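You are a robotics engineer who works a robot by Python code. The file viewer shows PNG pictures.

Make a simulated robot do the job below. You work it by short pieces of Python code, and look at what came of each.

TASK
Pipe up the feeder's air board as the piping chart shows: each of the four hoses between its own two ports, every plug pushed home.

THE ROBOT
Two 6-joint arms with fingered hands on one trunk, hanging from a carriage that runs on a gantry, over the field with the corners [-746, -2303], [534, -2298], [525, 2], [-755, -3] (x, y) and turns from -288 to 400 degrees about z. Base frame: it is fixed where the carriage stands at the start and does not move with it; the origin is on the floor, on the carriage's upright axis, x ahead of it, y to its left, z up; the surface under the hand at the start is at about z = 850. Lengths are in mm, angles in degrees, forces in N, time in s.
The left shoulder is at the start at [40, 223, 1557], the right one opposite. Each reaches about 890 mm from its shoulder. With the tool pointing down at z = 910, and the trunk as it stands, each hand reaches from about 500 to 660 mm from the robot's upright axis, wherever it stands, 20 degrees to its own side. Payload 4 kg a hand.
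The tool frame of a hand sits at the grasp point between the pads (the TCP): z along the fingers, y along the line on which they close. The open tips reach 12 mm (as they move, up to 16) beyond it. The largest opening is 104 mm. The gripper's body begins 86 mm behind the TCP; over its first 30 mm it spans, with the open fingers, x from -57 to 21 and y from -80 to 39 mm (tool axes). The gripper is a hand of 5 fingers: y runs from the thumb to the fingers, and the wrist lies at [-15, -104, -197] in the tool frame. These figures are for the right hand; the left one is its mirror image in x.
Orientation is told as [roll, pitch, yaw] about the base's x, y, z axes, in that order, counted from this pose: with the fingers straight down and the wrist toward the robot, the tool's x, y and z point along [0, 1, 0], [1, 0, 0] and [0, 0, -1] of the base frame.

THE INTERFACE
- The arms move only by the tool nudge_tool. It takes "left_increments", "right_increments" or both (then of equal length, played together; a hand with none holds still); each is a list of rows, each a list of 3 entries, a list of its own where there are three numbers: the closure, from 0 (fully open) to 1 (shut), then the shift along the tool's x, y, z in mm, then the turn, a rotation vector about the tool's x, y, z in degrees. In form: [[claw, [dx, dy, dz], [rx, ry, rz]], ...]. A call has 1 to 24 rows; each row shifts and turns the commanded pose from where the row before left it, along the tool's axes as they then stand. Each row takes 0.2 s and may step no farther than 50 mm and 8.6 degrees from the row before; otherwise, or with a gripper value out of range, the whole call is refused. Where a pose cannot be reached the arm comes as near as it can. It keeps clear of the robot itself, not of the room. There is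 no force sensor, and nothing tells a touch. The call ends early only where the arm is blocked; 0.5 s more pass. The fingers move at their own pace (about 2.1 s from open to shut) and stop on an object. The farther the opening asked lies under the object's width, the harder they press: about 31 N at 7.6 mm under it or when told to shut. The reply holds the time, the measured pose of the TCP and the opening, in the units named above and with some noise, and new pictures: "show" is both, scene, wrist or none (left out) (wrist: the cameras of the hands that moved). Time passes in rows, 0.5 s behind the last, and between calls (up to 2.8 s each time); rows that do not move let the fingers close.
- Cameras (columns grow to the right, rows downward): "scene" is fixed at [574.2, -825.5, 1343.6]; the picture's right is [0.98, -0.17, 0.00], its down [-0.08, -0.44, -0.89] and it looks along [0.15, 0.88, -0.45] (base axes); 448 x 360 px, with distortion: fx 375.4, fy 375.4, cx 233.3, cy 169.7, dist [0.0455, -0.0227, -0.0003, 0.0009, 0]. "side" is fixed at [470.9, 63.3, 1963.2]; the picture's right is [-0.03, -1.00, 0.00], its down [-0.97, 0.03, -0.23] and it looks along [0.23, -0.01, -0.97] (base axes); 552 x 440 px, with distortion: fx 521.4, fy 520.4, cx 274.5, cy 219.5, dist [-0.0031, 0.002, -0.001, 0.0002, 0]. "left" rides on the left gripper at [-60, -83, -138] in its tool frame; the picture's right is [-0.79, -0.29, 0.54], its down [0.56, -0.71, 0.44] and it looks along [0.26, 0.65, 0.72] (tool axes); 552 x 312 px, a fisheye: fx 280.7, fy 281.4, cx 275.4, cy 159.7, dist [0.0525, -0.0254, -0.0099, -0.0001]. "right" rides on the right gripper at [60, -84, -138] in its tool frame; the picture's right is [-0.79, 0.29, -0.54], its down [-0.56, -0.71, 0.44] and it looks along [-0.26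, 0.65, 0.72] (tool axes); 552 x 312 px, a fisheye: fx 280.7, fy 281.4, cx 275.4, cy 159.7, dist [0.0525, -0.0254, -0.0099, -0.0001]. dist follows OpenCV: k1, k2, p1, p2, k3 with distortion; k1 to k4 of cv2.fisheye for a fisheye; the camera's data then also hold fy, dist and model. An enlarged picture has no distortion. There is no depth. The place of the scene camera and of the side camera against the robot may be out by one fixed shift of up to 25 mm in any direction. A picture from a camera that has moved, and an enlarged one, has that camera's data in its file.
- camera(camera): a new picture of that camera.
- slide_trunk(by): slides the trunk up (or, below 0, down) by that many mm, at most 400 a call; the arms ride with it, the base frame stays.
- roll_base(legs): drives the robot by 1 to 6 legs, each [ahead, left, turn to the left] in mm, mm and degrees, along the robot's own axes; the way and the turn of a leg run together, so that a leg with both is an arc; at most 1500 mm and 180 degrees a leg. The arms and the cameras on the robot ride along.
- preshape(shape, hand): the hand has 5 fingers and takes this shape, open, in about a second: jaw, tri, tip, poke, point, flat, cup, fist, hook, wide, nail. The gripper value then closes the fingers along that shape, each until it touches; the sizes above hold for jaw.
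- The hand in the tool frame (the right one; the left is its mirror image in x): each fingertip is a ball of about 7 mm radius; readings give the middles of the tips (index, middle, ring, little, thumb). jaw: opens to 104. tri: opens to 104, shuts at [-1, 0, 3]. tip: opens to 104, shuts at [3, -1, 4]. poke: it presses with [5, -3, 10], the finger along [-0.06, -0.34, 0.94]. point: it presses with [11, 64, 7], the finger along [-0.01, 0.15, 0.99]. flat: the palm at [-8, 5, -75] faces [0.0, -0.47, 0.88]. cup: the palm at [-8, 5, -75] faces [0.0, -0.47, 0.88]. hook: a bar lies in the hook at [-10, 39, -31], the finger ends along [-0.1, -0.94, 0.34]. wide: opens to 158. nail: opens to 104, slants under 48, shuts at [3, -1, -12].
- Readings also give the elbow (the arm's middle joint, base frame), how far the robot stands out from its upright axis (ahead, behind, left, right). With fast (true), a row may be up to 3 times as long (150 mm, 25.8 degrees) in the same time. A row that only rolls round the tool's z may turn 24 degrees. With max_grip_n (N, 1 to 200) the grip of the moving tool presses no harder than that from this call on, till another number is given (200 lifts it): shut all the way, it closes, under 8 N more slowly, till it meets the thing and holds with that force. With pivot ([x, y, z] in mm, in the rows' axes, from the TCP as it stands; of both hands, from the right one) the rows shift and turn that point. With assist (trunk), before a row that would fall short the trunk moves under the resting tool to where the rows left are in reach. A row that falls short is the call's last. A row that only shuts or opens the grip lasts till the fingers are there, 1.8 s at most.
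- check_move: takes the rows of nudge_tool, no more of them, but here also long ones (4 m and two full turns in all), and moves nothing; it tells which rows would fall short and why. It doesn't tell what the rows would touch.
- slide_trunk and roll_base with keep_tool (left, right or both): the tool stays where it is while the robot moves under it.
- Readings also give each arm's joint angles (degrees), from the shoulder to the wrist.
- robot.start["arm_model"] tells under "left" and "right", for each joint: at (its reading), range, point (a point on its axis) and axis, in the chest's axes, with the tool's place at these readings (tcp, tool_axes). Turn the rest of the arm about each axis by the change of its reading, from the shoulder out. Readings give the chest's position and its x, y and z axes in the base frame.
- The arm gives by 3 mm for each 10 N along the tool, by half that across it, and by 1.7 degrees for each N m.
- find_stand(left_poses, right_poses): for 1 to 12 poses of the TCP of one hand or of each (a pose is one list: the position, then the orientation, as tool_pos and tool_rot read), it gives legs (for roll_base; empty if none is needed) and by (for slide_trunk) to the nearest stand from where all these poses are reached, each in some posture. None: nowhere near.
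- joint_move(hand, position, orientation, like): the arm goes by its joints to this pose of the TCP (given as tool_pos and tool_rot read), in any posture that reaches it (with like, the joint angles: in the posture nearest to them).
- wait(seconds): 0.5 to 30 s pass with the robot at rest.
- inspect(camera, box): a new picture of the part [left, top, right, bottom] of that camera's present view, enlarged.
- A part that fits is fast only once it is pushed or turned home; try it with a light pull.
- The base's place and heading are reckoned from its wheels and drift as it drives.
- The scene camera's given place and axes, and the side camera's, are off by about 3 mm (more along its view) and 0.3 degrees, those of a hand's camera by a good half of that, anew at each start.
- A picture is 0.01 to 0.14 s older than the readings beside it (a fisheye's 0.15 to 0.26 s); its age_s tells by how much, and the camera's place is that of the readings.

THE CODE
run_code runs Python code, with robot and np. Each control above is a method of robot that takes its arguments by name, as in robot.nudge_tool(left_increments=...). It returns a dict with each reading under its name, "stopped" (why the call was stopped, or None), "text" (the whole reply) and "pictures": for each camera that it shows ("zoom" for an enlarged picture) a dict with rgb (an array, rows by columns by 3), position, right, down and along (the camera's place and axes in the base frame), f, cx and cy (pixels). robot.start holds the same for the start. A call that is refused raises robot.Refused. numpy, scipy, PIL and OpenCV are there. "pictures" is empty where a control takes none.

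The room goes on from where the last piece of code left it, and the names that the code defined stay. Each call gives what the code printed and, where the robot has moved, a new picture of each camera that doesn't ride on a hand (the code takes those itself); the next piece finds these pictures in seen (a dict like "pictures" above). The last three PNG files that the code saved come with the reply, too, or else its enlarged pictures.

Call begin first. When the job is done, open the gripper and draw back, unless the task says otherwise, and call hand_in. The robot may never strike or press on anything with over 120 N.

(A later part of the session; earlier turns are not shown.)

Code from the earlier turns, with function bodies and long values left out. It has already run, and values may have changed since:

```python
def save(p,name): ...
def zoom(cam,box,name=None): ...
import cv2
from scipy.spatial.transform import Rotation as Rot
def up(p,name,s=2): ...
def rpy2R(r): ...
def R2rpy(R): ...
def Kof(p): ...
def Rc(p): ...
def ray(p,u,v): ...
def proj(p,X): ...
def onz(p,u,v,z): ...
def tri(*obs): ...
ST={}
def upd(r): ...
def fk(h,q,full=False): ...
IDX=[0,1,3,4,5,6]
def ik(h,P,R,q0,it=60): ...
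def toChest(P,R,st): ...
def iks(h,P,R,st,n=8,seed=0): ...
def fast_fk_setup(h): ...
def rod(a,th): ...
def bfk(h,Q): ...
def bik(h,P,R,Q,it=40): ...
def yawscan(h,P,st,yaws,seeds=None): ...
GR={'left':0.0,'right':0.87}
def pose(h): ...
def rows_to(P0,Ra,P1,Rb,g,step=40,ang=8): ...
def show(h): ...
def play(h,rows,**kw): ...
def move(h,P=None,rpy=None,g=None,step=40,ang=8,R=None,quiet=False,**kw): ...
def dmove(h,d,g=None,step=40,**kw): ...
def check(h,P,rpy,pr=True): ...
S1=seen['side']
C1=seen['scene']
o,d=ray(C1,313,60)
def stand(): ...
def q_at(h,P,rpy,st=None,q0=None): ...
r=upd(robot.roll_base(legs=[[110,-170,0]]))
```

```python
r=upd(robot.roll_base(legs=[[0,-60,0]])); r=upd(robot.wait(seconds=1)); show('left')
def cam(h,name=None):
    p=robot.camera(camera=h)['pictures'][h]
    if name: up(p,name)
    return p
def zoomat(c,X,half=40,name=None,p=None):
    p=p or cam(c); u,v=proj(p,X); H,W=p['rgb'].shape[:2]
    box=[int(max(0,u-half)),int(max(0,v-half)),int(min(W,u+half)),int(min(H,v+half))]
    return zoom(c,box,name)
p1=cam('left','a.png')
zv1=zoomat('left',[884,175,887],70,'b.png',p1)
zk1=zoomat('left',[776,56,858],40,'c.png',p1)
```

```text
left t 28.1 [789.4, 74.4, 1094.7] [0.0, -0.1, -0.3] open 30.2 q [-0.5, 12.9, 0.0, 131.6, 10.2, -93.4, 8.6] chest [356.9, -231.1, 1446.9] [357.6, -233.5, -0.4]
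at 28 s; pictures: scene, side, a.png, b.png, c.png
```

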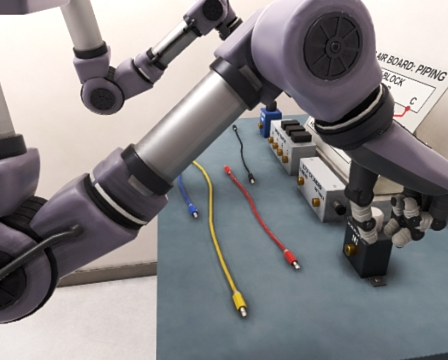

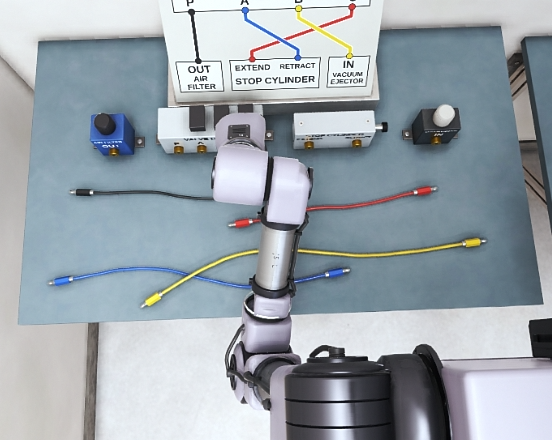

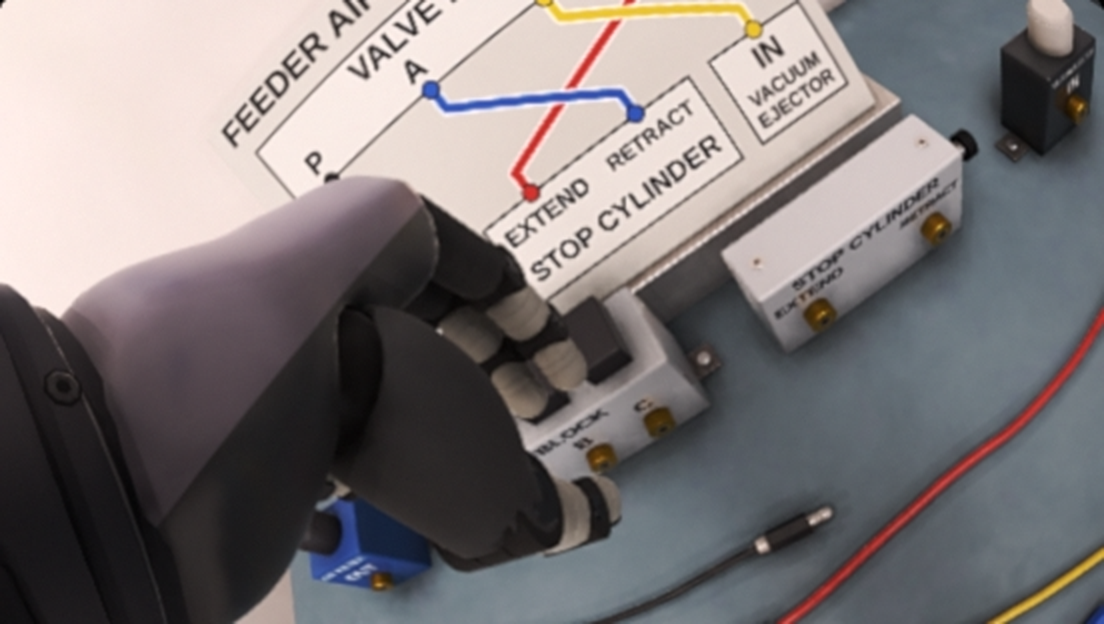

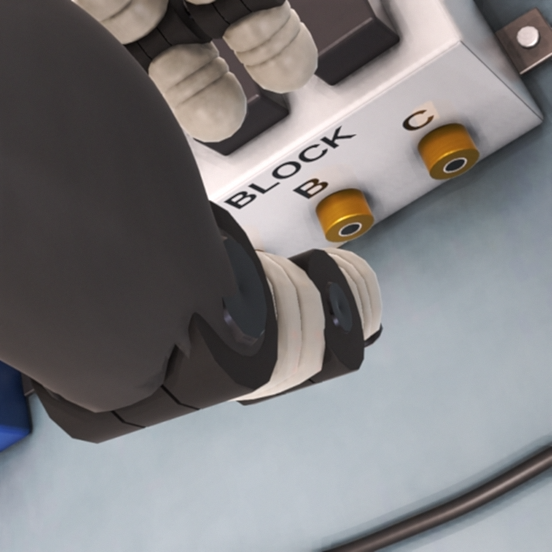

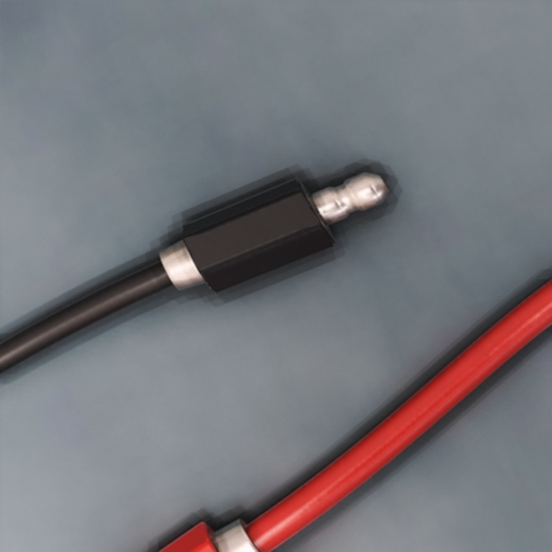

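```python
from scipy import ndimage as ndi
def portcenters(p):
    hsv=cv2.cvtColor(p['rgb'],cv2.COLOR_RGB2HSV).astype(int)
    m=(hsv[...,0]>=8)&(hsv[...,0]<=32)&(hsv[...,1]>120)&(hsv[...,2]>35)
    holes=ndi.binary_fill_holes(m)&~m; lab,n=ndi.label(holes); out=[]
    g=p['rgb'].astype(float).mean(2)
    for i in range(1,n+1):
        a=lab==i
        if a.sum()<25: continue
        if np.percentile(g[a],15)>70: continue
        y,x=np.nonzero(a); out.append((x.mean(),y.mean(),a.sum()))
    return out
PORT={'OUT':[882,387,887],'P':[883,247,887],'A':[883,195,887],'B':[883,145,887],'C':[883,96,887],'EXT':[883,-39,887],'RET':[883,-144,887],'IN':[882,-317,887]}
PORT={k:np.array(v,float) for k,v in PORT.items()}
def assign(p,tol=16):
    out={}
    for u,v,a in portcenters(p):
        o,d=ray(p,u,v); ds={k:np.linalg.norm(np.cross(X-o,d)) for k,X in PORT.items()}; k=min(ds,key=ds.get)
        if ds[k]<tol: out[k]=(p,u,v)
    return out
OBS={k:[] for k in PORT}
def addobs(p):
    a=assign(p)
    for k,o in a.items(): OBS[k].append(o)
    return {k:(round(o[1],1),round(o[2],1)) for k,o in a.items()}
print(addobs(zv1))
for i,(P,y) in enumerate([([720,230,1020],0),([740,330,980],30),([740,260,960],80)]):
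    check('left',P,[0,0,y]); move('left',P,[0,0,y]); upd(robot.wait(seconds=0.5))
    p=cam('left'); 
    z=zoomat('left',[883,220,887],50,'abc'[i]+'.png',p); print(addobs(z))
    z=zoomat('left',[883,120,887],50,None,p); print(addobs(z))
for k,o in OBS.items():
    if len(o)>1: print(k,tri(*o))
```

```text
{'C': (np.float64(454.6), np.float64(164.8)), 'B': (np.float64(349.7), np.float64(229.0))}
left hand would fall short: row 5 (row 5: the arm can't take that pose from this posture; short by 34.0 mm and 0.0 degrees; the last pose is in reach with the trunk moved by 50.0 mm; with assist the robot looks for a place from which the rows are in reach)
left t 29.6 [732.8, 200.9, 1033.5] [0.0, 0.3, -0.1] open 30.2 q [-45.5, 77.9, 0.0, 122.5, 13.3, -34.9, 66.8] chest [356.9, -231.2, 1446.4] [357.6, -233.6, -0.4]
{'A': (np.float64(376.7), np.float64(233.5))}
{'C': (np.float64(364.6), np.float64(246.6)), 'B': (np.float64(194.2), np.float64(364.3)), 'A': (np.float64(35.6), np.float64(473.6))}
every row is in reach
left t 31.3 [739.8, 325.9, 981.7] [-0.2, 0.1, 30.1] open 30.2 q [-28.2, 56.9, 0.0, 104.1, 17.6, -46.5, 61.7] chest [357.4, -230.1, 1447.6] [357.6, -233.6, -0.4]
{'A': (np.float64(366.6), np.float64(306.2)), 'P': (np.float64(125.4), np.float64(358.9))}
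{'C': (np.float64(499.2), np.float64(293.6)), 'B': (np.float64(189.9), np.float64(361.4))}
every row is in reach
left t 33.7 [739.7, 259.8, 960.3] [0.1, -0.1, 80.0] open 30.2 q [-5.6, 21.6, 0.0, 100.4, -15.4, -89.7, 82.7] chest [357.4, -229.8, 1447.5] [357.6, -233.5, -0.4]
{'P': (np.float64(101.3), np.float64(252.7)), 'A': (np.float64(340.0), np.float64(390.2))}
{'B': (np.float64(354.1), np.float64(193.0))}
P (array([876.66, 242.86, 884.37]), array([0.19, 0.19]))
A (array([876.42, 192.57, 885.63]), array([0.31, 0.22, 0.39, 0.39]))
B (array([877.35, 142.18, 884.09]), array([0.51, 0.71, 0.07, 0.32]))
C (array([877.49,  92.05, 884.34]), array([0.47, 0.58, 0.11]))
at 34 s; pictures: scene, side, a.png, b.png, c.png
```

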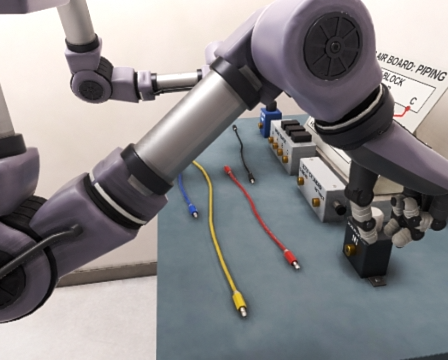

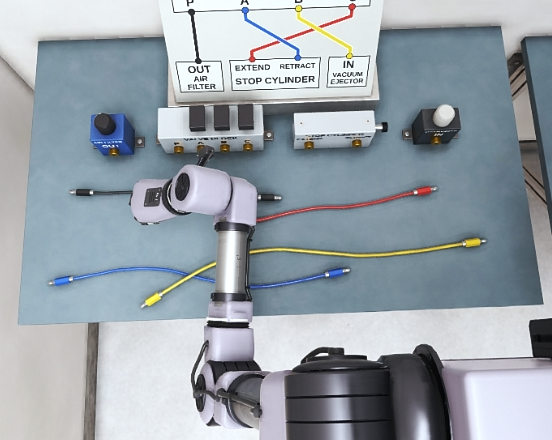

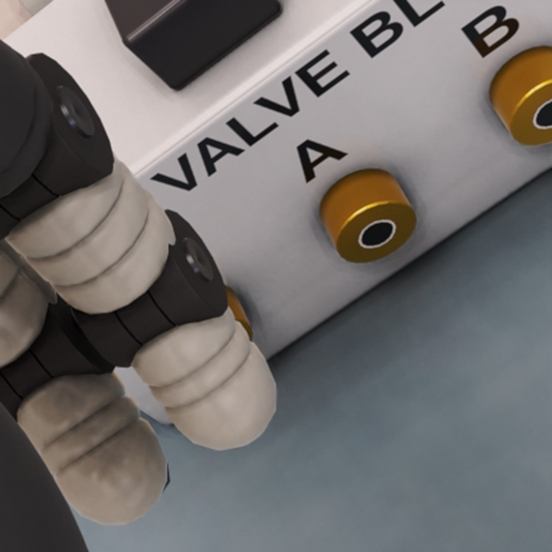

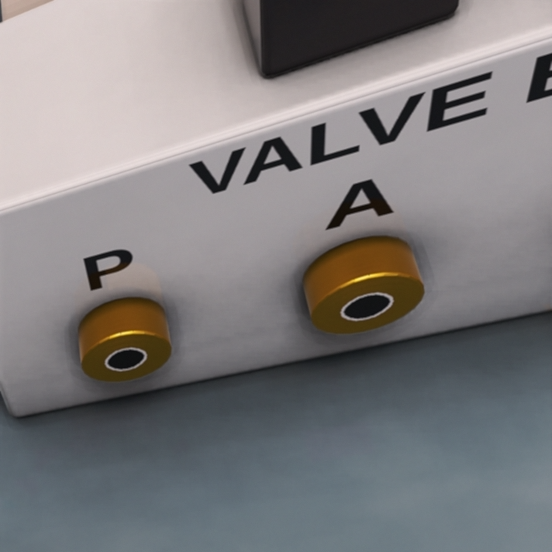

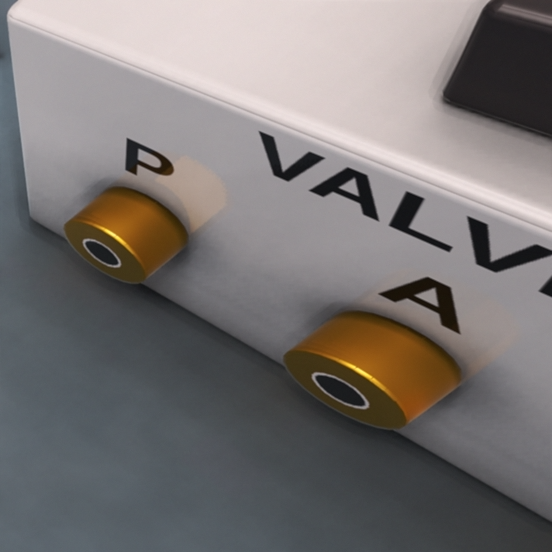

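```python
def simpath(h,wps,st=None,q0=None,start=None):
    st=st or stand(); P0,Ra=start or pose(h); q=np.array(q0 if q0 is not None else ST[h+'_joint angles'],float); qs=[]; good=True; svs=[]
    for P,rpy in wps:
        P=np.array(P,float); Rb=rpy2R(rpy); rv=Rot.from_matrix(Ra.T@Rb).as_rotvec()
        n=max(1,int(np.ceil(max(np.linalg.norm(P-P0)/30,np.degrees(np.linalg.norm(rv))/8))))
        for i in range(1,n+1):
            pc,rc=toChest(P0+(P-P0)*i/n,Ra@Rot.from_rotvec(rv*i/n).as_matrix(),st)
            Q,ok,mg,sv=bik(h,pc[None],rc[None],q[None],it=12); q=Q[0]; qs.append(q); good&=bool(ok[0]); svs.append(sv[0])
        P0,Ra=P,Rb
    qs=np.array(qs)[:,IDX]
    return good,qs.min(0).round().astype(int).tolist(),qs.max(0).round().astype(int).tolist(),int(min(svs))
def go(h,P=None,rpy=None,g=None,step=40,ang=8,quiet=False,**kw):
    P0,Ra=pose(h); P=P0 if P is None else np.array(P,float); rpy=R2rpy(Ra) if rpy is None else rpy
    r=check(h,P,rpy,pr=False)
    if 'every row is in reach' not in r['text']: raise RuntimeError(r['text'])
    r=move(h,P,rpy,g,step,ang,quiet=quiet,**kw)
    if r['stopped']: raise RuntimeError(r['stopped'])
    return r
for P in ([660,-500,980],[640,-480,960],[680,-490,980]):
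    print(P,simpath('right',[([760,-490,1000],[0,0,0]),(P,[0,0,0])]))
print(simpath('left',[([770,90,950],[0,0,20]),([776,56,950],[0,0,0]),([776,56,862],[0,0,0])]))
```

```text
[660, -500, 980] (True, [-30, -4, 124, -2, -90, -3], [-3, 8, 134, 6, -67, 5], 61)
[640, -480, 960] (True, [-34, -8, 124, -3, -90, -6], [-3, 8, 132, 6, -61, 5], 61)
[680, -490, 980] (True, [-26, -4, 124, -2, -90, -3], [-3, 8, 132, 6, -69, 5], 61)
(True, [-12, 3, 98, -18, -86, 1], [-8, 20, 114, 3, -50, 77], 89)
at 34 s; pictures: none, as the robot has not moved
```

```python
go('right',[740,-505,1000],[0,0,0]); go('right',[670,-505,970],[0,0,0])
go('left',[770,110,960],[0,0,20]); go('left',[770,60,925],[0,0,0]); upd(robot.wait(seconds=0.5))
p=cam('left','a.png')
zk2=zoomat('left',[772,52,858],45,'b.png',p)
for n,uv in dict(tip=(386,183),hexf=(314,211),hexb=(197,260),ferr=(168,271)).items(): print(n,onz(zk1,*uv,857))
```

```text
right t 35.2 [738.0, -503.7, 998.6] [0.0, -0.1, 0.2] open 14.4 q [-15.1, 0.8, 0.0, 127.4, 0.7, -75.2, 0.1] chest [357.4, -230.1, 1447.6] [357.6, -233.5, -0.4]
right t 36.0 [670.8, -505.9, 972.9] [-0.1, -0.2, -0.3] open 14.4 q [-28.9, 1.2, 0.0, 131.3, 0.3, -65.2, 1.0] chest [357.4, -230.0, 1447.5] [357.6, -233.5, -0.4]
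left t 38.2 [770.8, 109.1, 960.5] [-0.2, -0.1, 20.1] open 30.2 q [-11.7, 8.4, 0.0, 113.8, -6.6, -67.9, 25.3] chest [357.4, -230.0, 1447.6] [357.6, -233.5, -0.4]
left t 39.3 [768.8, 61.6, 923.7] [0.2, 0.0, -0.1] open 30.2 q [-12.5, 4.7, 0.0, 110.8, 3.3, -61.4, 1.9] chest [357.4, -230.0, 1447.6] [357.6, -233.5, -0.4]
tip [775.33  21.47 857.  ]
hexf [776.75  38.36 857.  ]
hexb [778.51  67.46 857.  ]
ferr [779.18  74.77 857.  ]
at 40 s; pictures: scene, side, a.png, b.png
```

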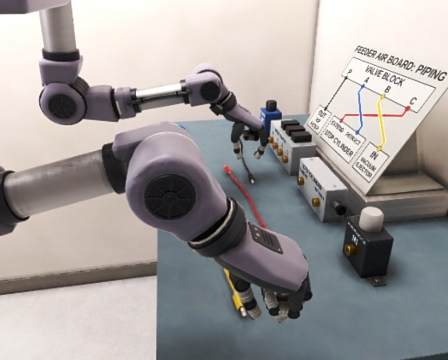

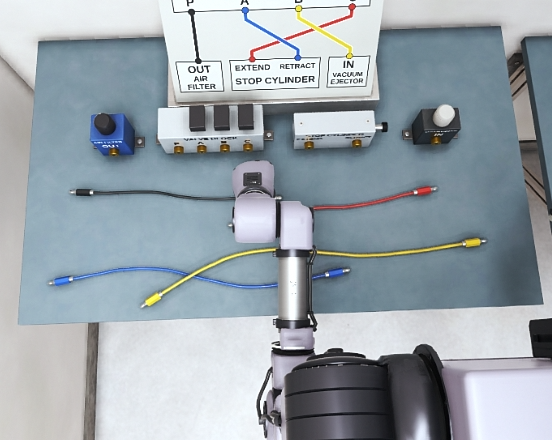

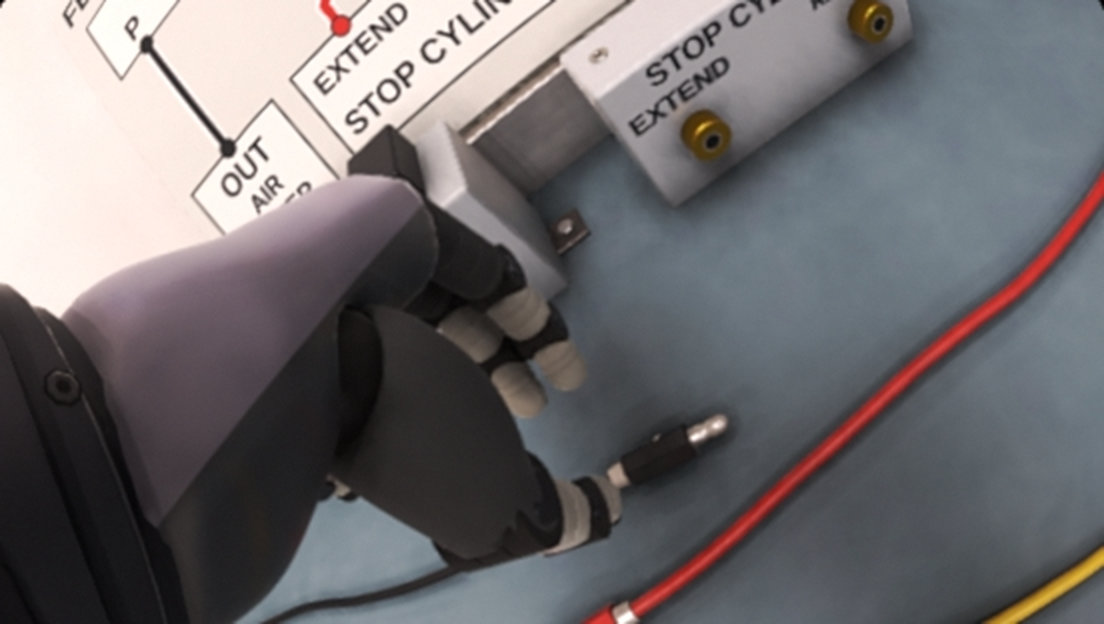

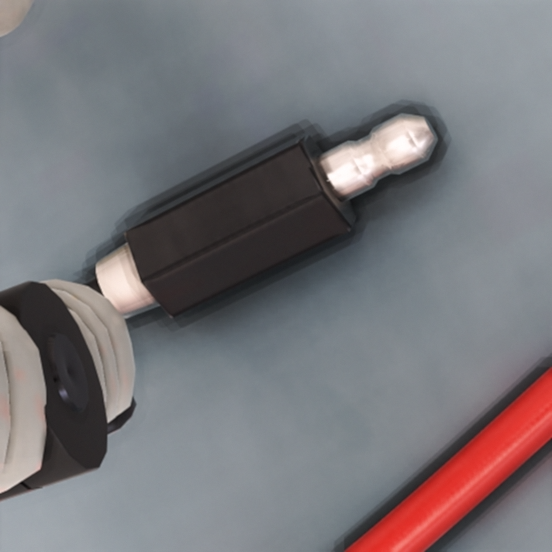

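```python
print(tri((zk1,386,183),(zk2,433,132)))
print(tri((zk1,314,211),(zk2,331,180)))
for n,uv in dict(tip=(433,132),hexf=(331,180),hexb=(151,273),s1=(303,137),s2=(353,229),s3=(126,233),s4=(173,317)).items(): print(n,onz(zk2,*uv,857))
print(zk1['position'],zk2['position'])
```

```text
(array([774.89,  21.55, 859.18]), array([0.14, 0.14]))
(array([776.8 ,  37.94, 857.7 ]), array([0.41, 0.41]))
tip [775.77  21.92 857.  ]
hexf [777.28  37.7  857.  ]
hexb [779.03  67.99 857.  ]
s1 [785.04  38.32 857.  ]
s2 [769.57  38.26 857.  ]
s3 [786.48  69.13 857.  ]
s4 [771.6   67.56 857.  ]
[ 706.9   12.9 1233. ] [ 687.    -0.7 1064.3]
at 40 s; pictures: none, as the robot has not moved
```

```python
def settle(h,P,rpy,n=3,tol=0.5,step=10):
    for i in range(n):
        P0,Ra=pose(h); e=np.linalg.norm(P0-P); a=np.degrees(Rot.from_matrix(Ra.T@rpy2R(rpy)).magnitude())
        if e<tol and a<0.4: break
        move(h,P,rpy,step=step,quiet=True)
    show(h)
go('left',[778,52.8,885],[0,0,-4],step=20); settle('left',[778,52.8,872],[0,0,-4])
settle('left',[778,52.8,862.3],[0,0,-4],step=5)
print(ST['left_fingertips'])
zk3=zoomat('left',[778,48,858],55,'a.png')
zoomat('scene',[778,60,865],30,'b.png');
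```

```text
left t 40.7 [777.3, 51.5, 885.6] [0.1, -0.3, -4.1] open 30.2 q [-10.8, 3.7, 0.0, 102.8, 5.9, -54.8, -3.8] chest [357.3, -230.1, 1447.6] [357.6, -233.5, -0.4]
left t 42.6 [779.2, 53.6, 872.0] [0.1, -0.3, -4.1] open 30.2 q [-10.4, 4.0, 0.0, 100.1, 6.3, -52.4, -4.1] chest [357.5, -230.0, 1447.6] [357.6, -233.5, -0.4]
left t 44.5 [778.3, 52.9, 862.5] [-0.2, 0.1, -4.1] open 30.4 q [-10.2, 4.0, 0.0, 98.2, 6.8, -51.1, -4.4] chest [357.4, -230.0, 1447.5] [357.6, -233.5, -0.4]
[[-8.3, 23.1, 3.2], [9.7, 23.6, 3.6], [25.7, -7.0, -55.2], [41.8, -8.4, -61.4], [-0.8, -24.2, 3.2]]
at 44 s; pictures: scene, side, a.png, b.png
```

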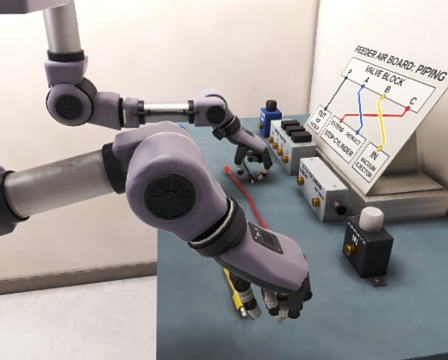

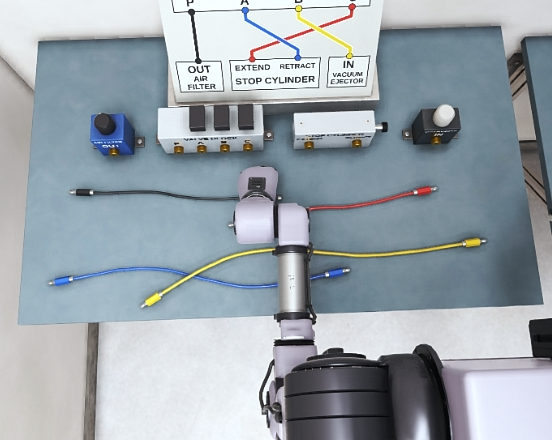

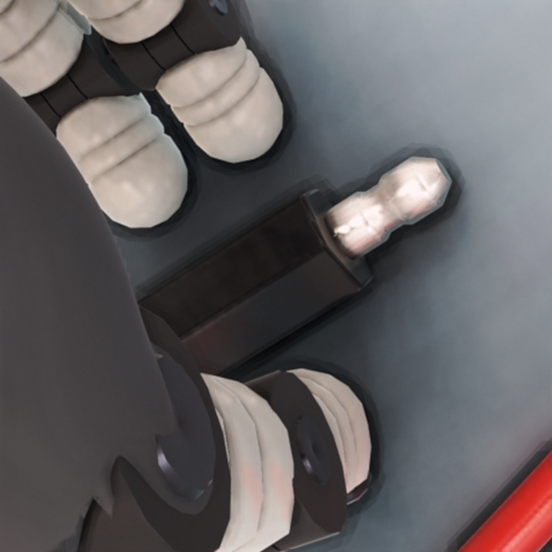

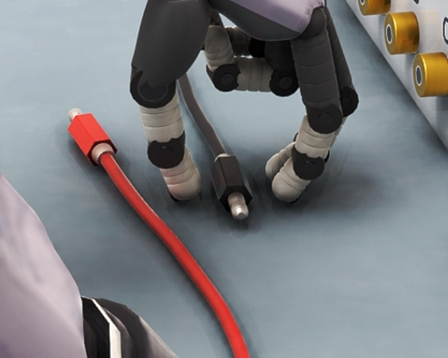

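```python
def grip(h,g,n=1,**kw):
    GR[h]=g; r=upd(robot.nudge_tool(**{h+'_increments':[[float(g),[0,0,0],[0,0,0]]]*n},**kw)); print(h,'opening',r[h+'_opening'],r[h+'_fingertips']); return r
grip('left',0.8); grip('left',1.0,3)
zoomat('left',[778,48,858],55,'a.png')
dmove('left',[0,0,25],step=8); print(ST['left_fingertips'])
zk4=zoomat('left',[778,48,883],55,'b.png')
zs4=zoomat('scene',[778,60,890],30,'c.png');
```

```text
left opening 18.2 [[-6.8, 15.2, 3.1], [9.9, 14.0, 3.1], [25.7, -6.2, -59.8], [41.6, -9.4, -65.0], [-1.0, -10.2, 0.5]]
left opening 18.0 [[-6.8, 15.2, 3.1], [9.9, 14.0, 3.1], [26.6, -5.9, -59.4], [42.1, -9.3, -64.7], [0.2, -10.7, 2.4]]
left t 47.6 [777.6, 53.1, 886.8] [-0.2, 0.1, -4.1] open 4.5 q [-10.8, 4.2, 0.0, 103.1, 6.5, -55.4, -3.6] chest [357.4, -230.0, 1447.5] [357.6, -233.5, -0.4]
[[-5.8, 10.6, 4.1], [9.4, 7.3, 3.0], [26.2, -6.6, -55.8], [42.4, -10.1, -61.8], [-0.6, -8.1, 2.9]]
at 48 s; pictures: scene, side, a.png, b.png, c.png
```

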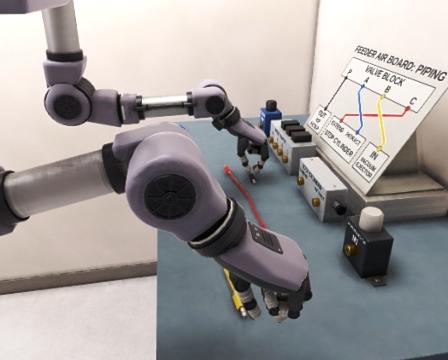

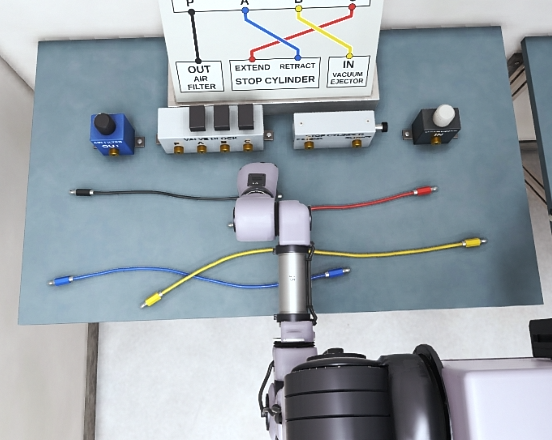

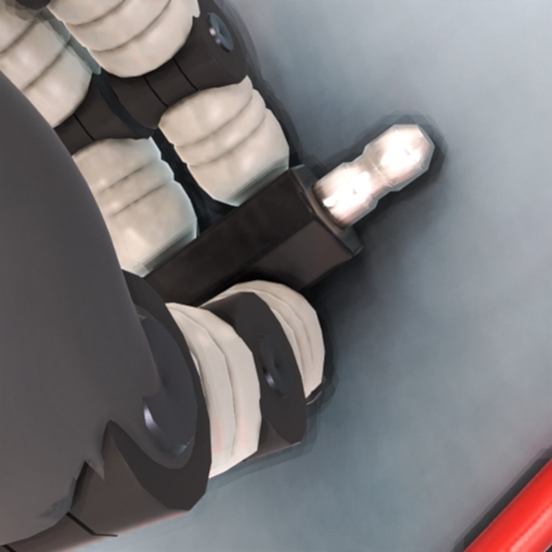

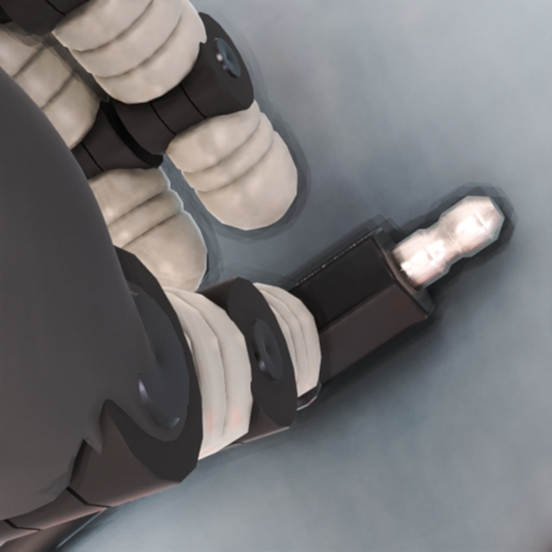

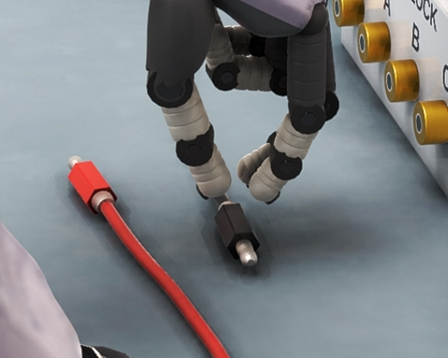

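```python
grip('left',0.7)
p=cam('left')
zk5=zoomat('left',[778,48,858],55,'a.png',p)
for n,uv in dict(tip=(497,211),hexf=(402,272)).items(): print(n,onz(zk4,*uv,857.5))
for n,uv in dict(tip=(448,172),hexf=(340,235)).items(): print(n,onz(zk3,*uv,857.5))
print(tri((zk1,386,183),(zk2,433,132),(zk3,446,172)))
```

```text
left opening 31.6 [[-8.0, 23.6, 4.5], [9.3, 22.6, 2.9], [26.2, -6.6, -55.8], [42.4, -10.1, -61.8], [-0.1, -23.1, 2.2]]
tip [779.26  23.26 857.5 ]
hexf [779.98  39.51 857.5 ]
tip [774.36  22.5  857.5 ]
hexf [776.02  38.64 857.5 ]
(array([775.2 ,  22.03, 857.29]), array([0.57, 0.45, 0.88]))
at 49 s; pictures: scene, side, a.png
```

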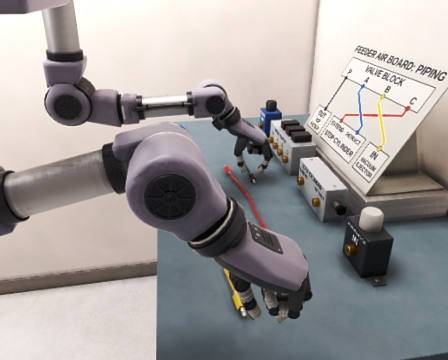

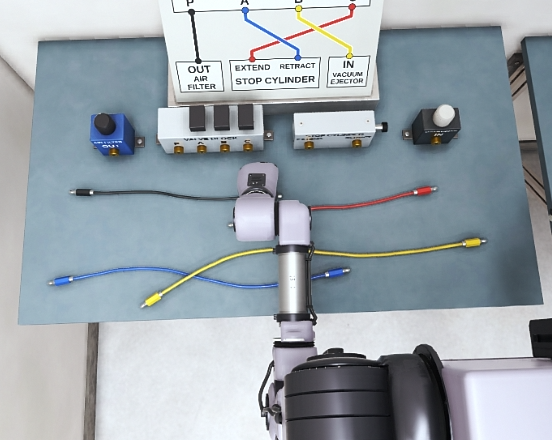

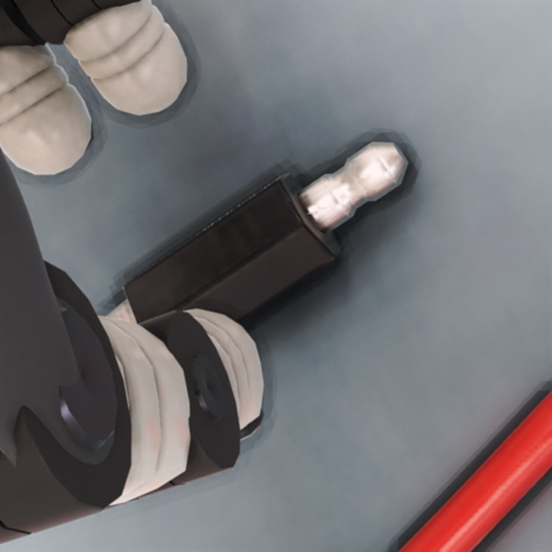

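```python
def rel(h,d,rv=(0,0,0),n=1,g=None,**kw):
    # base-frame shift d (and base-frame turn rv) added to the commanded pose
    P0,Ra=pose(h)
    if g is not None: GR[h]=g
    Rb=Rot.from_rotvec(np.radians(rv)).as_matrix()@Ra; w=Rot.from_matrix(Ra.T@Rb).as_rotvec(); rows=[]; R=Ra
    for i in range(n):
        rows.append([float(GR[h]),[float(x) for x in R.T@np.array(d,float)/n],[float(x) for x in np.degrees(w)/n]]); R=R@Rot.from_rotvec(w/n).as_matrix()
    return play(h,rows,**kw)
move('left',[780.6,54.5,864],[0,0,-2.5],step=8)
for i in range(7):
    rel('left',[0,0,-1]); print(i+1,ST['left_tool_pos'],ST['left_tool_rot'],[ST['left_fingertips'][j] for j in (0,1,4)])
zoomat('left',[778,48,858],55,'a.png')
zoomat('scene',[778,60,865],20,'b.png');
```

```text
left t 49.5 [781.3, 54.6, 864.5] [-0.2, 0.0, -2.5] open 31.5 q [-9.8, 3.6, 0.0, 97.9, 5.2, -51.1, -2.3] chest [357.4, -230.1, 1447.6] [357.6, -233.5, -0.4]
1 [781.5, 55.4, 862.2] [-0.2, 0.0, -2.5] [[-8.0, 23.6, 4.5], [9.3, 22.6, 2.9], [-0.1, -23.1, 2.2]]
2 [780.9, 54.4, 861.8] [-0.2, 0.0, -2.5] [[-8.0, 23.6, 4.5], [9.3, 22.6, 2.9], [-0.1, -23.1, 2.2]]
3 [781.0, 54.4, 861.8] [-0.2, 0.0, -2.5] [[-8.0, 23.6, 4.5], [9.3, 22.6, 2.9], [-0.1, -23.1, 2.2]]
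4 [781.5, 54.5, 861.8] [-0.2, 0.0, -2.5] [[-8.5, 21.5, 3.9], [9.3, 22.6, 2.9], [0.0, -24.5, 3.2]]
5 [781.9, 54.8, 862.3] [-0.2, 0.0, -2.4] [[-8.0, 22.3, 4.3], [9.3, 22.6, 2.9], [0.0, -24.5, 3.2]]
6 [783.4, 55.9, 862.9] [-0.2, 0.0, -2.4] [[-8.0, 22.3, 4.3], [9.3, 22.6, 2.9], [-0.9, -24.2, 3.9]]
7 [783.6, 55.6, 861.1] [-0.3, 0.0, -2.4] [[-7.6, 22.1, 3.4], [9.3, 22.6, 2.9], [0.0, -24.7, 3.1]]
at 53 s; pictures: scene, side, a.png, b.png
```

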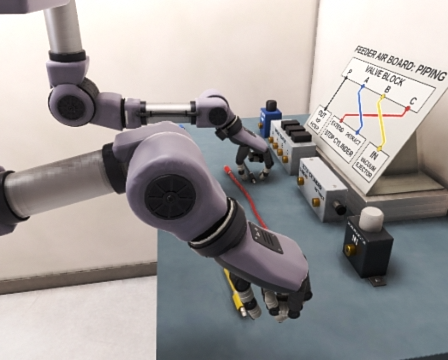

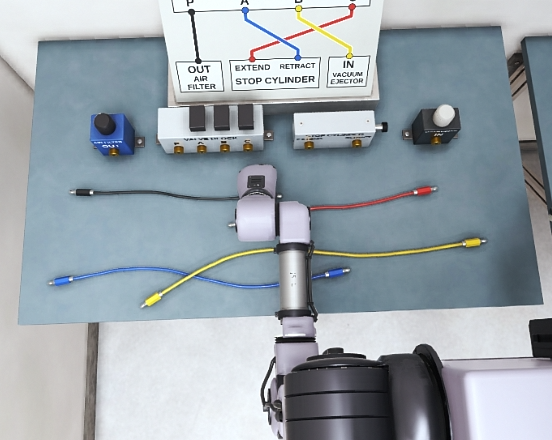

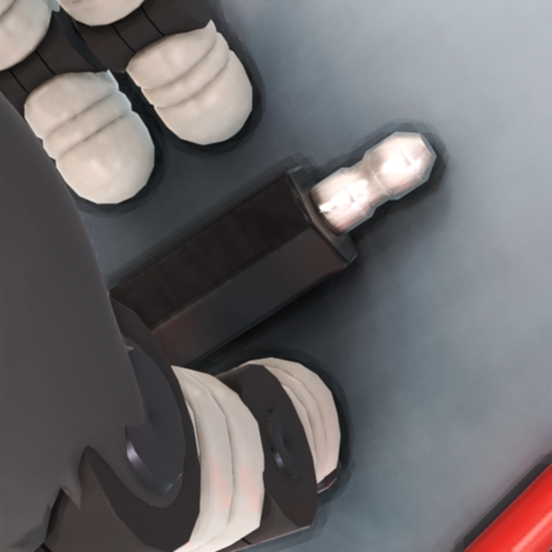

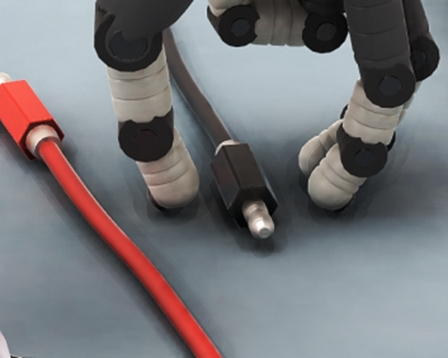

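```python
rel('left',[0,0,6]); 
move('left',[780.6,54.5,863.5],[0,-3,-2.5],step=8)
rel('left',[0,0,-3.5]); show('left')
grip('left',1.0,3,max_grip_n=8); show('left')
zoomat('left',[778,48,858],55,'a.png')
zoomat('scene',[778,60,865],20,'b.png');
```

```text
left t 54.1 [780.1, 55.2, 864.9] [0.3, -3.4, -2.5] open 30.5 q [-11.7, 3.5, 0.0, 98.5, 4.6, -46.5, -2.4] chest [357.5, -230.0, 1447.6] [357.6, -233.5, -0.4]
left t 54.6 [781.4, 56.4, 863.5] [0.3, -3.3, -2.5] open 31.5 q [-11.4, 3.4, 0.0, 98.1, 4.6, -46.4, -2.4] chest [357.5, -229.9, 1447.8] [357.6, -233.5, -0.4]
left opening 5.6 [[-6.2, 8.4, 4.5], [10.8, 7.7, 4.0], [25.7, -7.1, -61.2], [42.1, -10.2, -64.7], [0.2, -16.7, 4.1]]
left t 56.5 [780.1, 55.7, 864.1] [0.3, -3.0, -2.5] open 5.6 q [-11.4, 3.5, 0.0, 98.2, 4.7, -46.7, -2.4] chest [357.3, -229.8, 1447.6] [357.6, -233.5, -0.4]
at 56 s; pictures: scene, side, a.png, b.png
```

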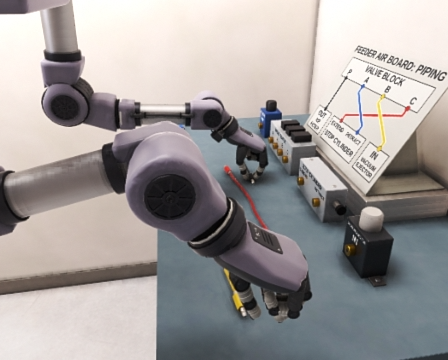

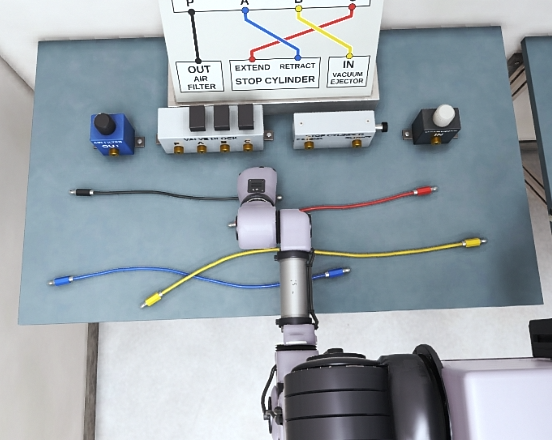

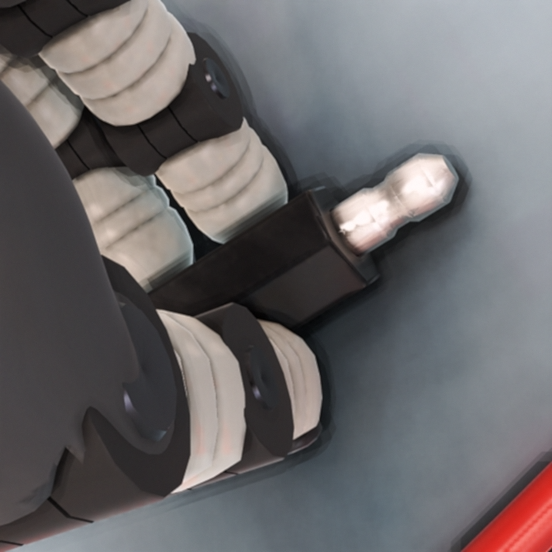

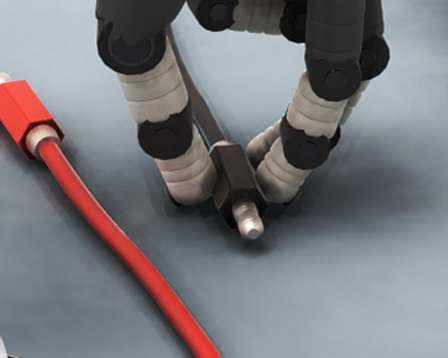

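```python
rel('left',[0,0,28],n=5); show('left'); print(ST['left_fingertips'])
zoomat('left',[778,48,883],55,'a.png')
zoomat('scene',[778,60,885],20,'b.png');
```

```text
left t 58.0 [780.1, 56.8, 887.8] [0.3, -3.2, -2.5] open 0.0 q [-12.2, 3.9, 0.0, 103.1, 4.6, -50.7, -1.8] chest [357.4, -230.1, 1447.5] [357.6, -233.5, -0.4]
[[-6.4, 5.1, 4.9], [10.1, 2.5, 4.8], [26.4, -6.9, -54.5], [41.8, -10.0, -62.0], [-0.2, -6.9, 3.0]]
at 58 s; pictures: scene, side, a.png, b.png
```

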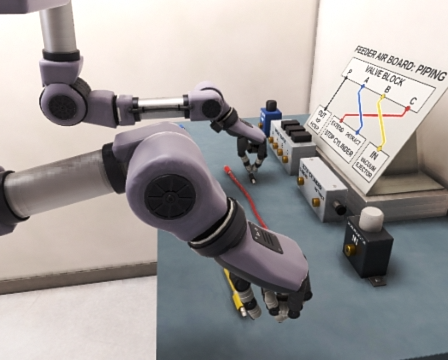

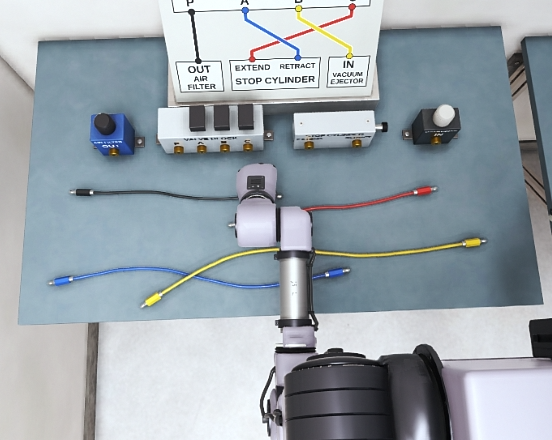

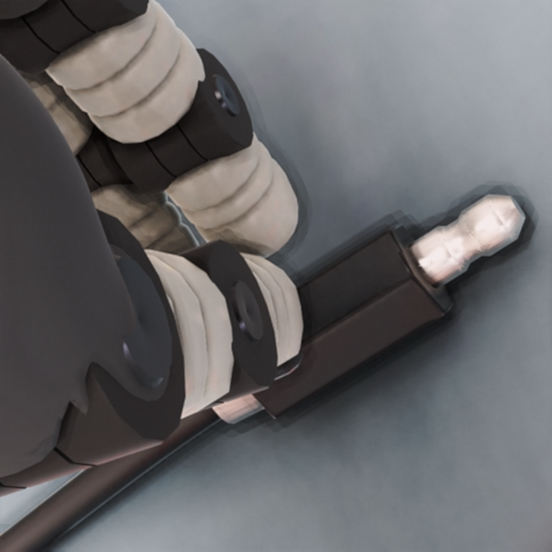

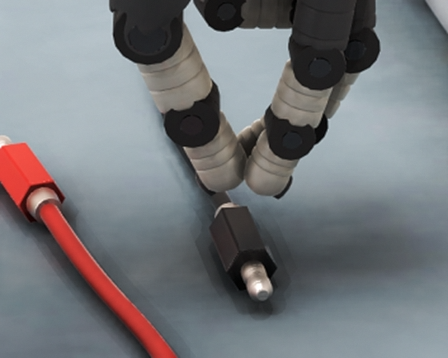

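```python
rel('left',[0,0,25],n=2)
move('left',[780,54.5,905],[0,0,-2.5])
upd(robot.preshape(shape='nail',hand='left'))
grip('left',0.73,2); grip('left',0.73,1)
zk6=zoomat('left',[778,48,858],55,'a.png')
zoomat('scene',[778,60,900],25,'b.png'); show('left')
```

```text
left t 59.7 [780.7, 55.9, 904.3] [-0.1, 0.0, -3.1] open 0.0 q [-10.6, 4.4, 0.0, 106.0, 5.5, -58.4, -1.8] chest [357.5, -230.0, 1447.6] [357.6, -233.5, -0.4]
left opening 27.1 [[-8.5, 19.3, -12.6], [11.0, -3.8, -48.5], [26.3, -7.3, -55.7], [41.9, -10.1, -62.2], [-0.5, -21.9, -12.8]]
left opening 27.2 [[-7.7, 20.4, -11.1], [10.3, -3.9, -46.4], [26.2, -6.8, -56.0], [41.9, -10.1, -62.2], [-0.5, -21.9, -12.8]]
left t 63.1 [780.4, 55.9, 904.2] [-0.1, 0.0, -3.1] open 27.2 q [-10.6, 4.3, 0.0, 106.1, 5.5, -58.4, -1.8] chest [357.4, -230.0, 1447.6] [357.6, -233.5, -0.4]
at 63 s; pictures: scene, side, a.png, b.png
```

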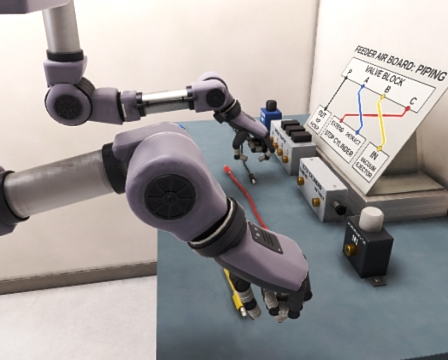

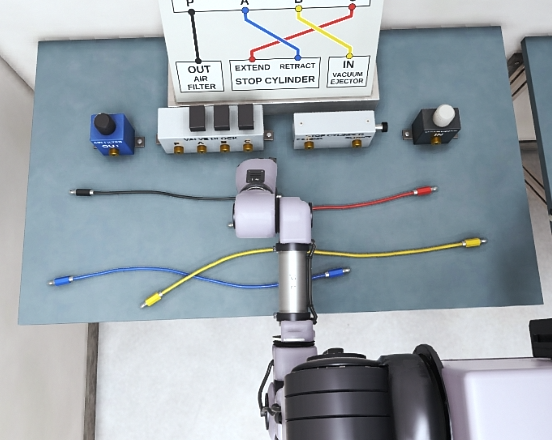

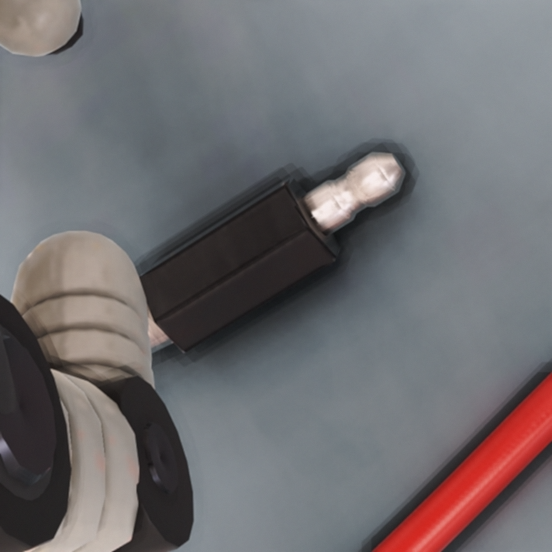

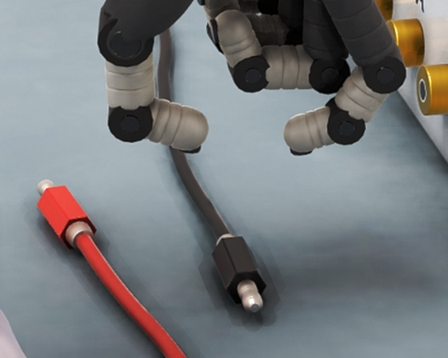

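```python
tip=onz(zk6,401,167,857.5); hf=onz(zk6,315,218,857.5); hb=onz(zk6,161,314,857.5); print(tip,hf,hb)
ax=(tip-hb); ax/=np.linalg.norm(ax); yaw=np.degrees(np.arctan2(ax[1],ax[0]))+90; print(yaw)
PIN=np.array([-3.8,-0.7,-12.])
c=hf-ax*17; Rg=rpy2R([0,0,yaw]); T=c-Rg@PIN; print(T)
move('left',[T[0],T[1],865],[0,0,yaw],step=15)
move('left',[T[0],T[1],853],[0,0,yaw],step=6)
for i in range(5):
    rel('left',[0,0,-1.5]); print(i+1,ST['left_tool_pos'],ST['left_tool_rot'],[ST['left_fingertips'][j] for j in (0,4)])
zoomat('left',[778,48,858],55,'a.png')
zoomat('scene',[778,60,865],25,'b.png');
```

```text
[777.89  21.48 857.5 ] [778.65  37.36 857.5 ] [779.43  67.85 857.5 ]
-1.9013417594328388
[780.04  58.13 845.5 ]
left t 64.1 [778.7, 57.3, 865.8] [-0.2, 0.2, -1.9] open 27.1 q [-10.1, 3.7, 0.0, 98.2, 4.7, -51.3, -1.4] chest [357.4, -230.0, 1447.6] [357.6, -233.5, -0.4]
left t 65.2 [781.2, 57.4, 853.8] [0.3, -0.2, -1.8] open 27.1 q [-9.8, 3.5, 0.0, 95.5, 4.2, -48.3, -1.7] chest [357.4, -230.0, 1447.6] [357.6, -233.5, -0.4]
1 [781.1, 57.7, 850.9] [0.3, -0.5, -1.9] [[-7.7, 20.4, -11.1], [-0.5, -21.9, -12.8]]
2 [780.1, 57.9, 847.6] [0.3, -0.3, -1.9] [[-7.7, 20.4, -11.1], [-0.5, -21.9, -12.8]]
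3 [780.7, 59.2, 847.2] [0.3, -0.3, -1.9] [[-7.7, 20.4, -11.1], [-0.5, -21.9, -12.8]]
4 [780.8, 57.4, 846.1] [0.3, -0.3, -1.9] [[-7.7, 20.4, -11.1], [-0.5, -21.9, -12.8]]
5 [782.0, 58.2, 845.4] [0.2, -0.5, -1.8] [[-7.5, 20.0, -12.3], [-0.5, -21.9, -12.8]]
at 68 s; pictures: scene, side, a.png, b.png
```

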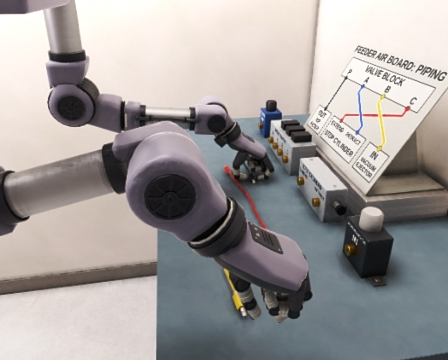

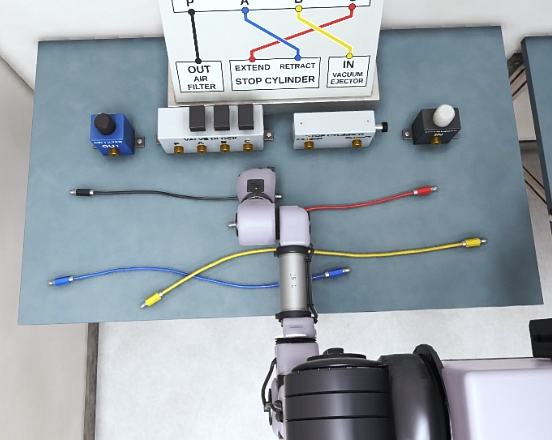

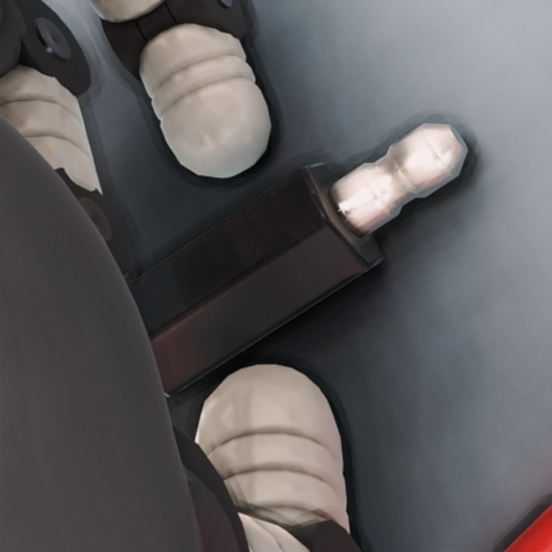

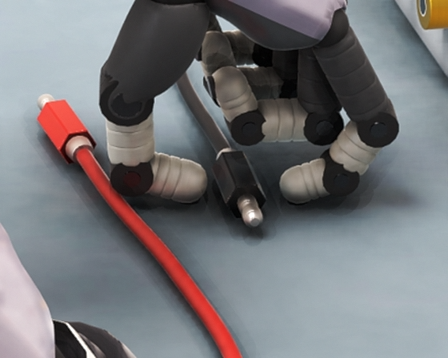

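```python
rel('left',[0,0,-0.7]); show('left')
grip('left',1.0,3,max_grip_n=5); show('left')
zoomat('scene',[778,60,865],20,'a.png');
rel('left',[0,0,32],n=4); show('left'); print(ST['left_fingertips'])
zoomat('left',[778,48,888],55,'b.png')
zoomat('scene',[778,60,888],20,'c.png');
```

```text
left t 68.3 [782.2, 58.1, 845.1] [0.2, -0.5, -1.8] open 28.4 q [-9.5, 3.4, 0.0, 93.8, 4.3, -46.9, -1.8] chest [357.5, -230.0, 1447.6] [357.6, -233.5, -0.4]
left opening 13.2 [[-7.7, 11.0, -12.2], [9.4, -2.8, -47.5], [25.1, -7.0, -56.6], [41.9, -10.1, -62.2], [0.1, -16.9, -13.6]]
left t 69.4 [782.3, 58.3, 844.9] [0.1, -0.3, -1.8] open 13.2 q [-9.5, 3.4, 0.0, 93.8, 4.3, -46.9, -1.8] chest [357.5, -230.0, 1447.5] [357.6, -233.5, -0.4]
left t 70.7 [780.2, 58.4, 876.4] [0.3, -0.3, -1.7] open 8.3 q [-10.4, 3.8, 0.0, 100.2, 4.2, -52.4, -1.1] chest [357.4, -230.0, 1447.5] [357.6, -233.5, -0.4]
[[-6.9, 8.8, -12.5], [9.9, -2.6, -56.9], [26.7, -5.4, -63.6], [42.8, -8.3, -69.5], [0.0, -15.2, -12.5]]
at 71 s; pictures: scene, side, a.png, b.png, c.png
```

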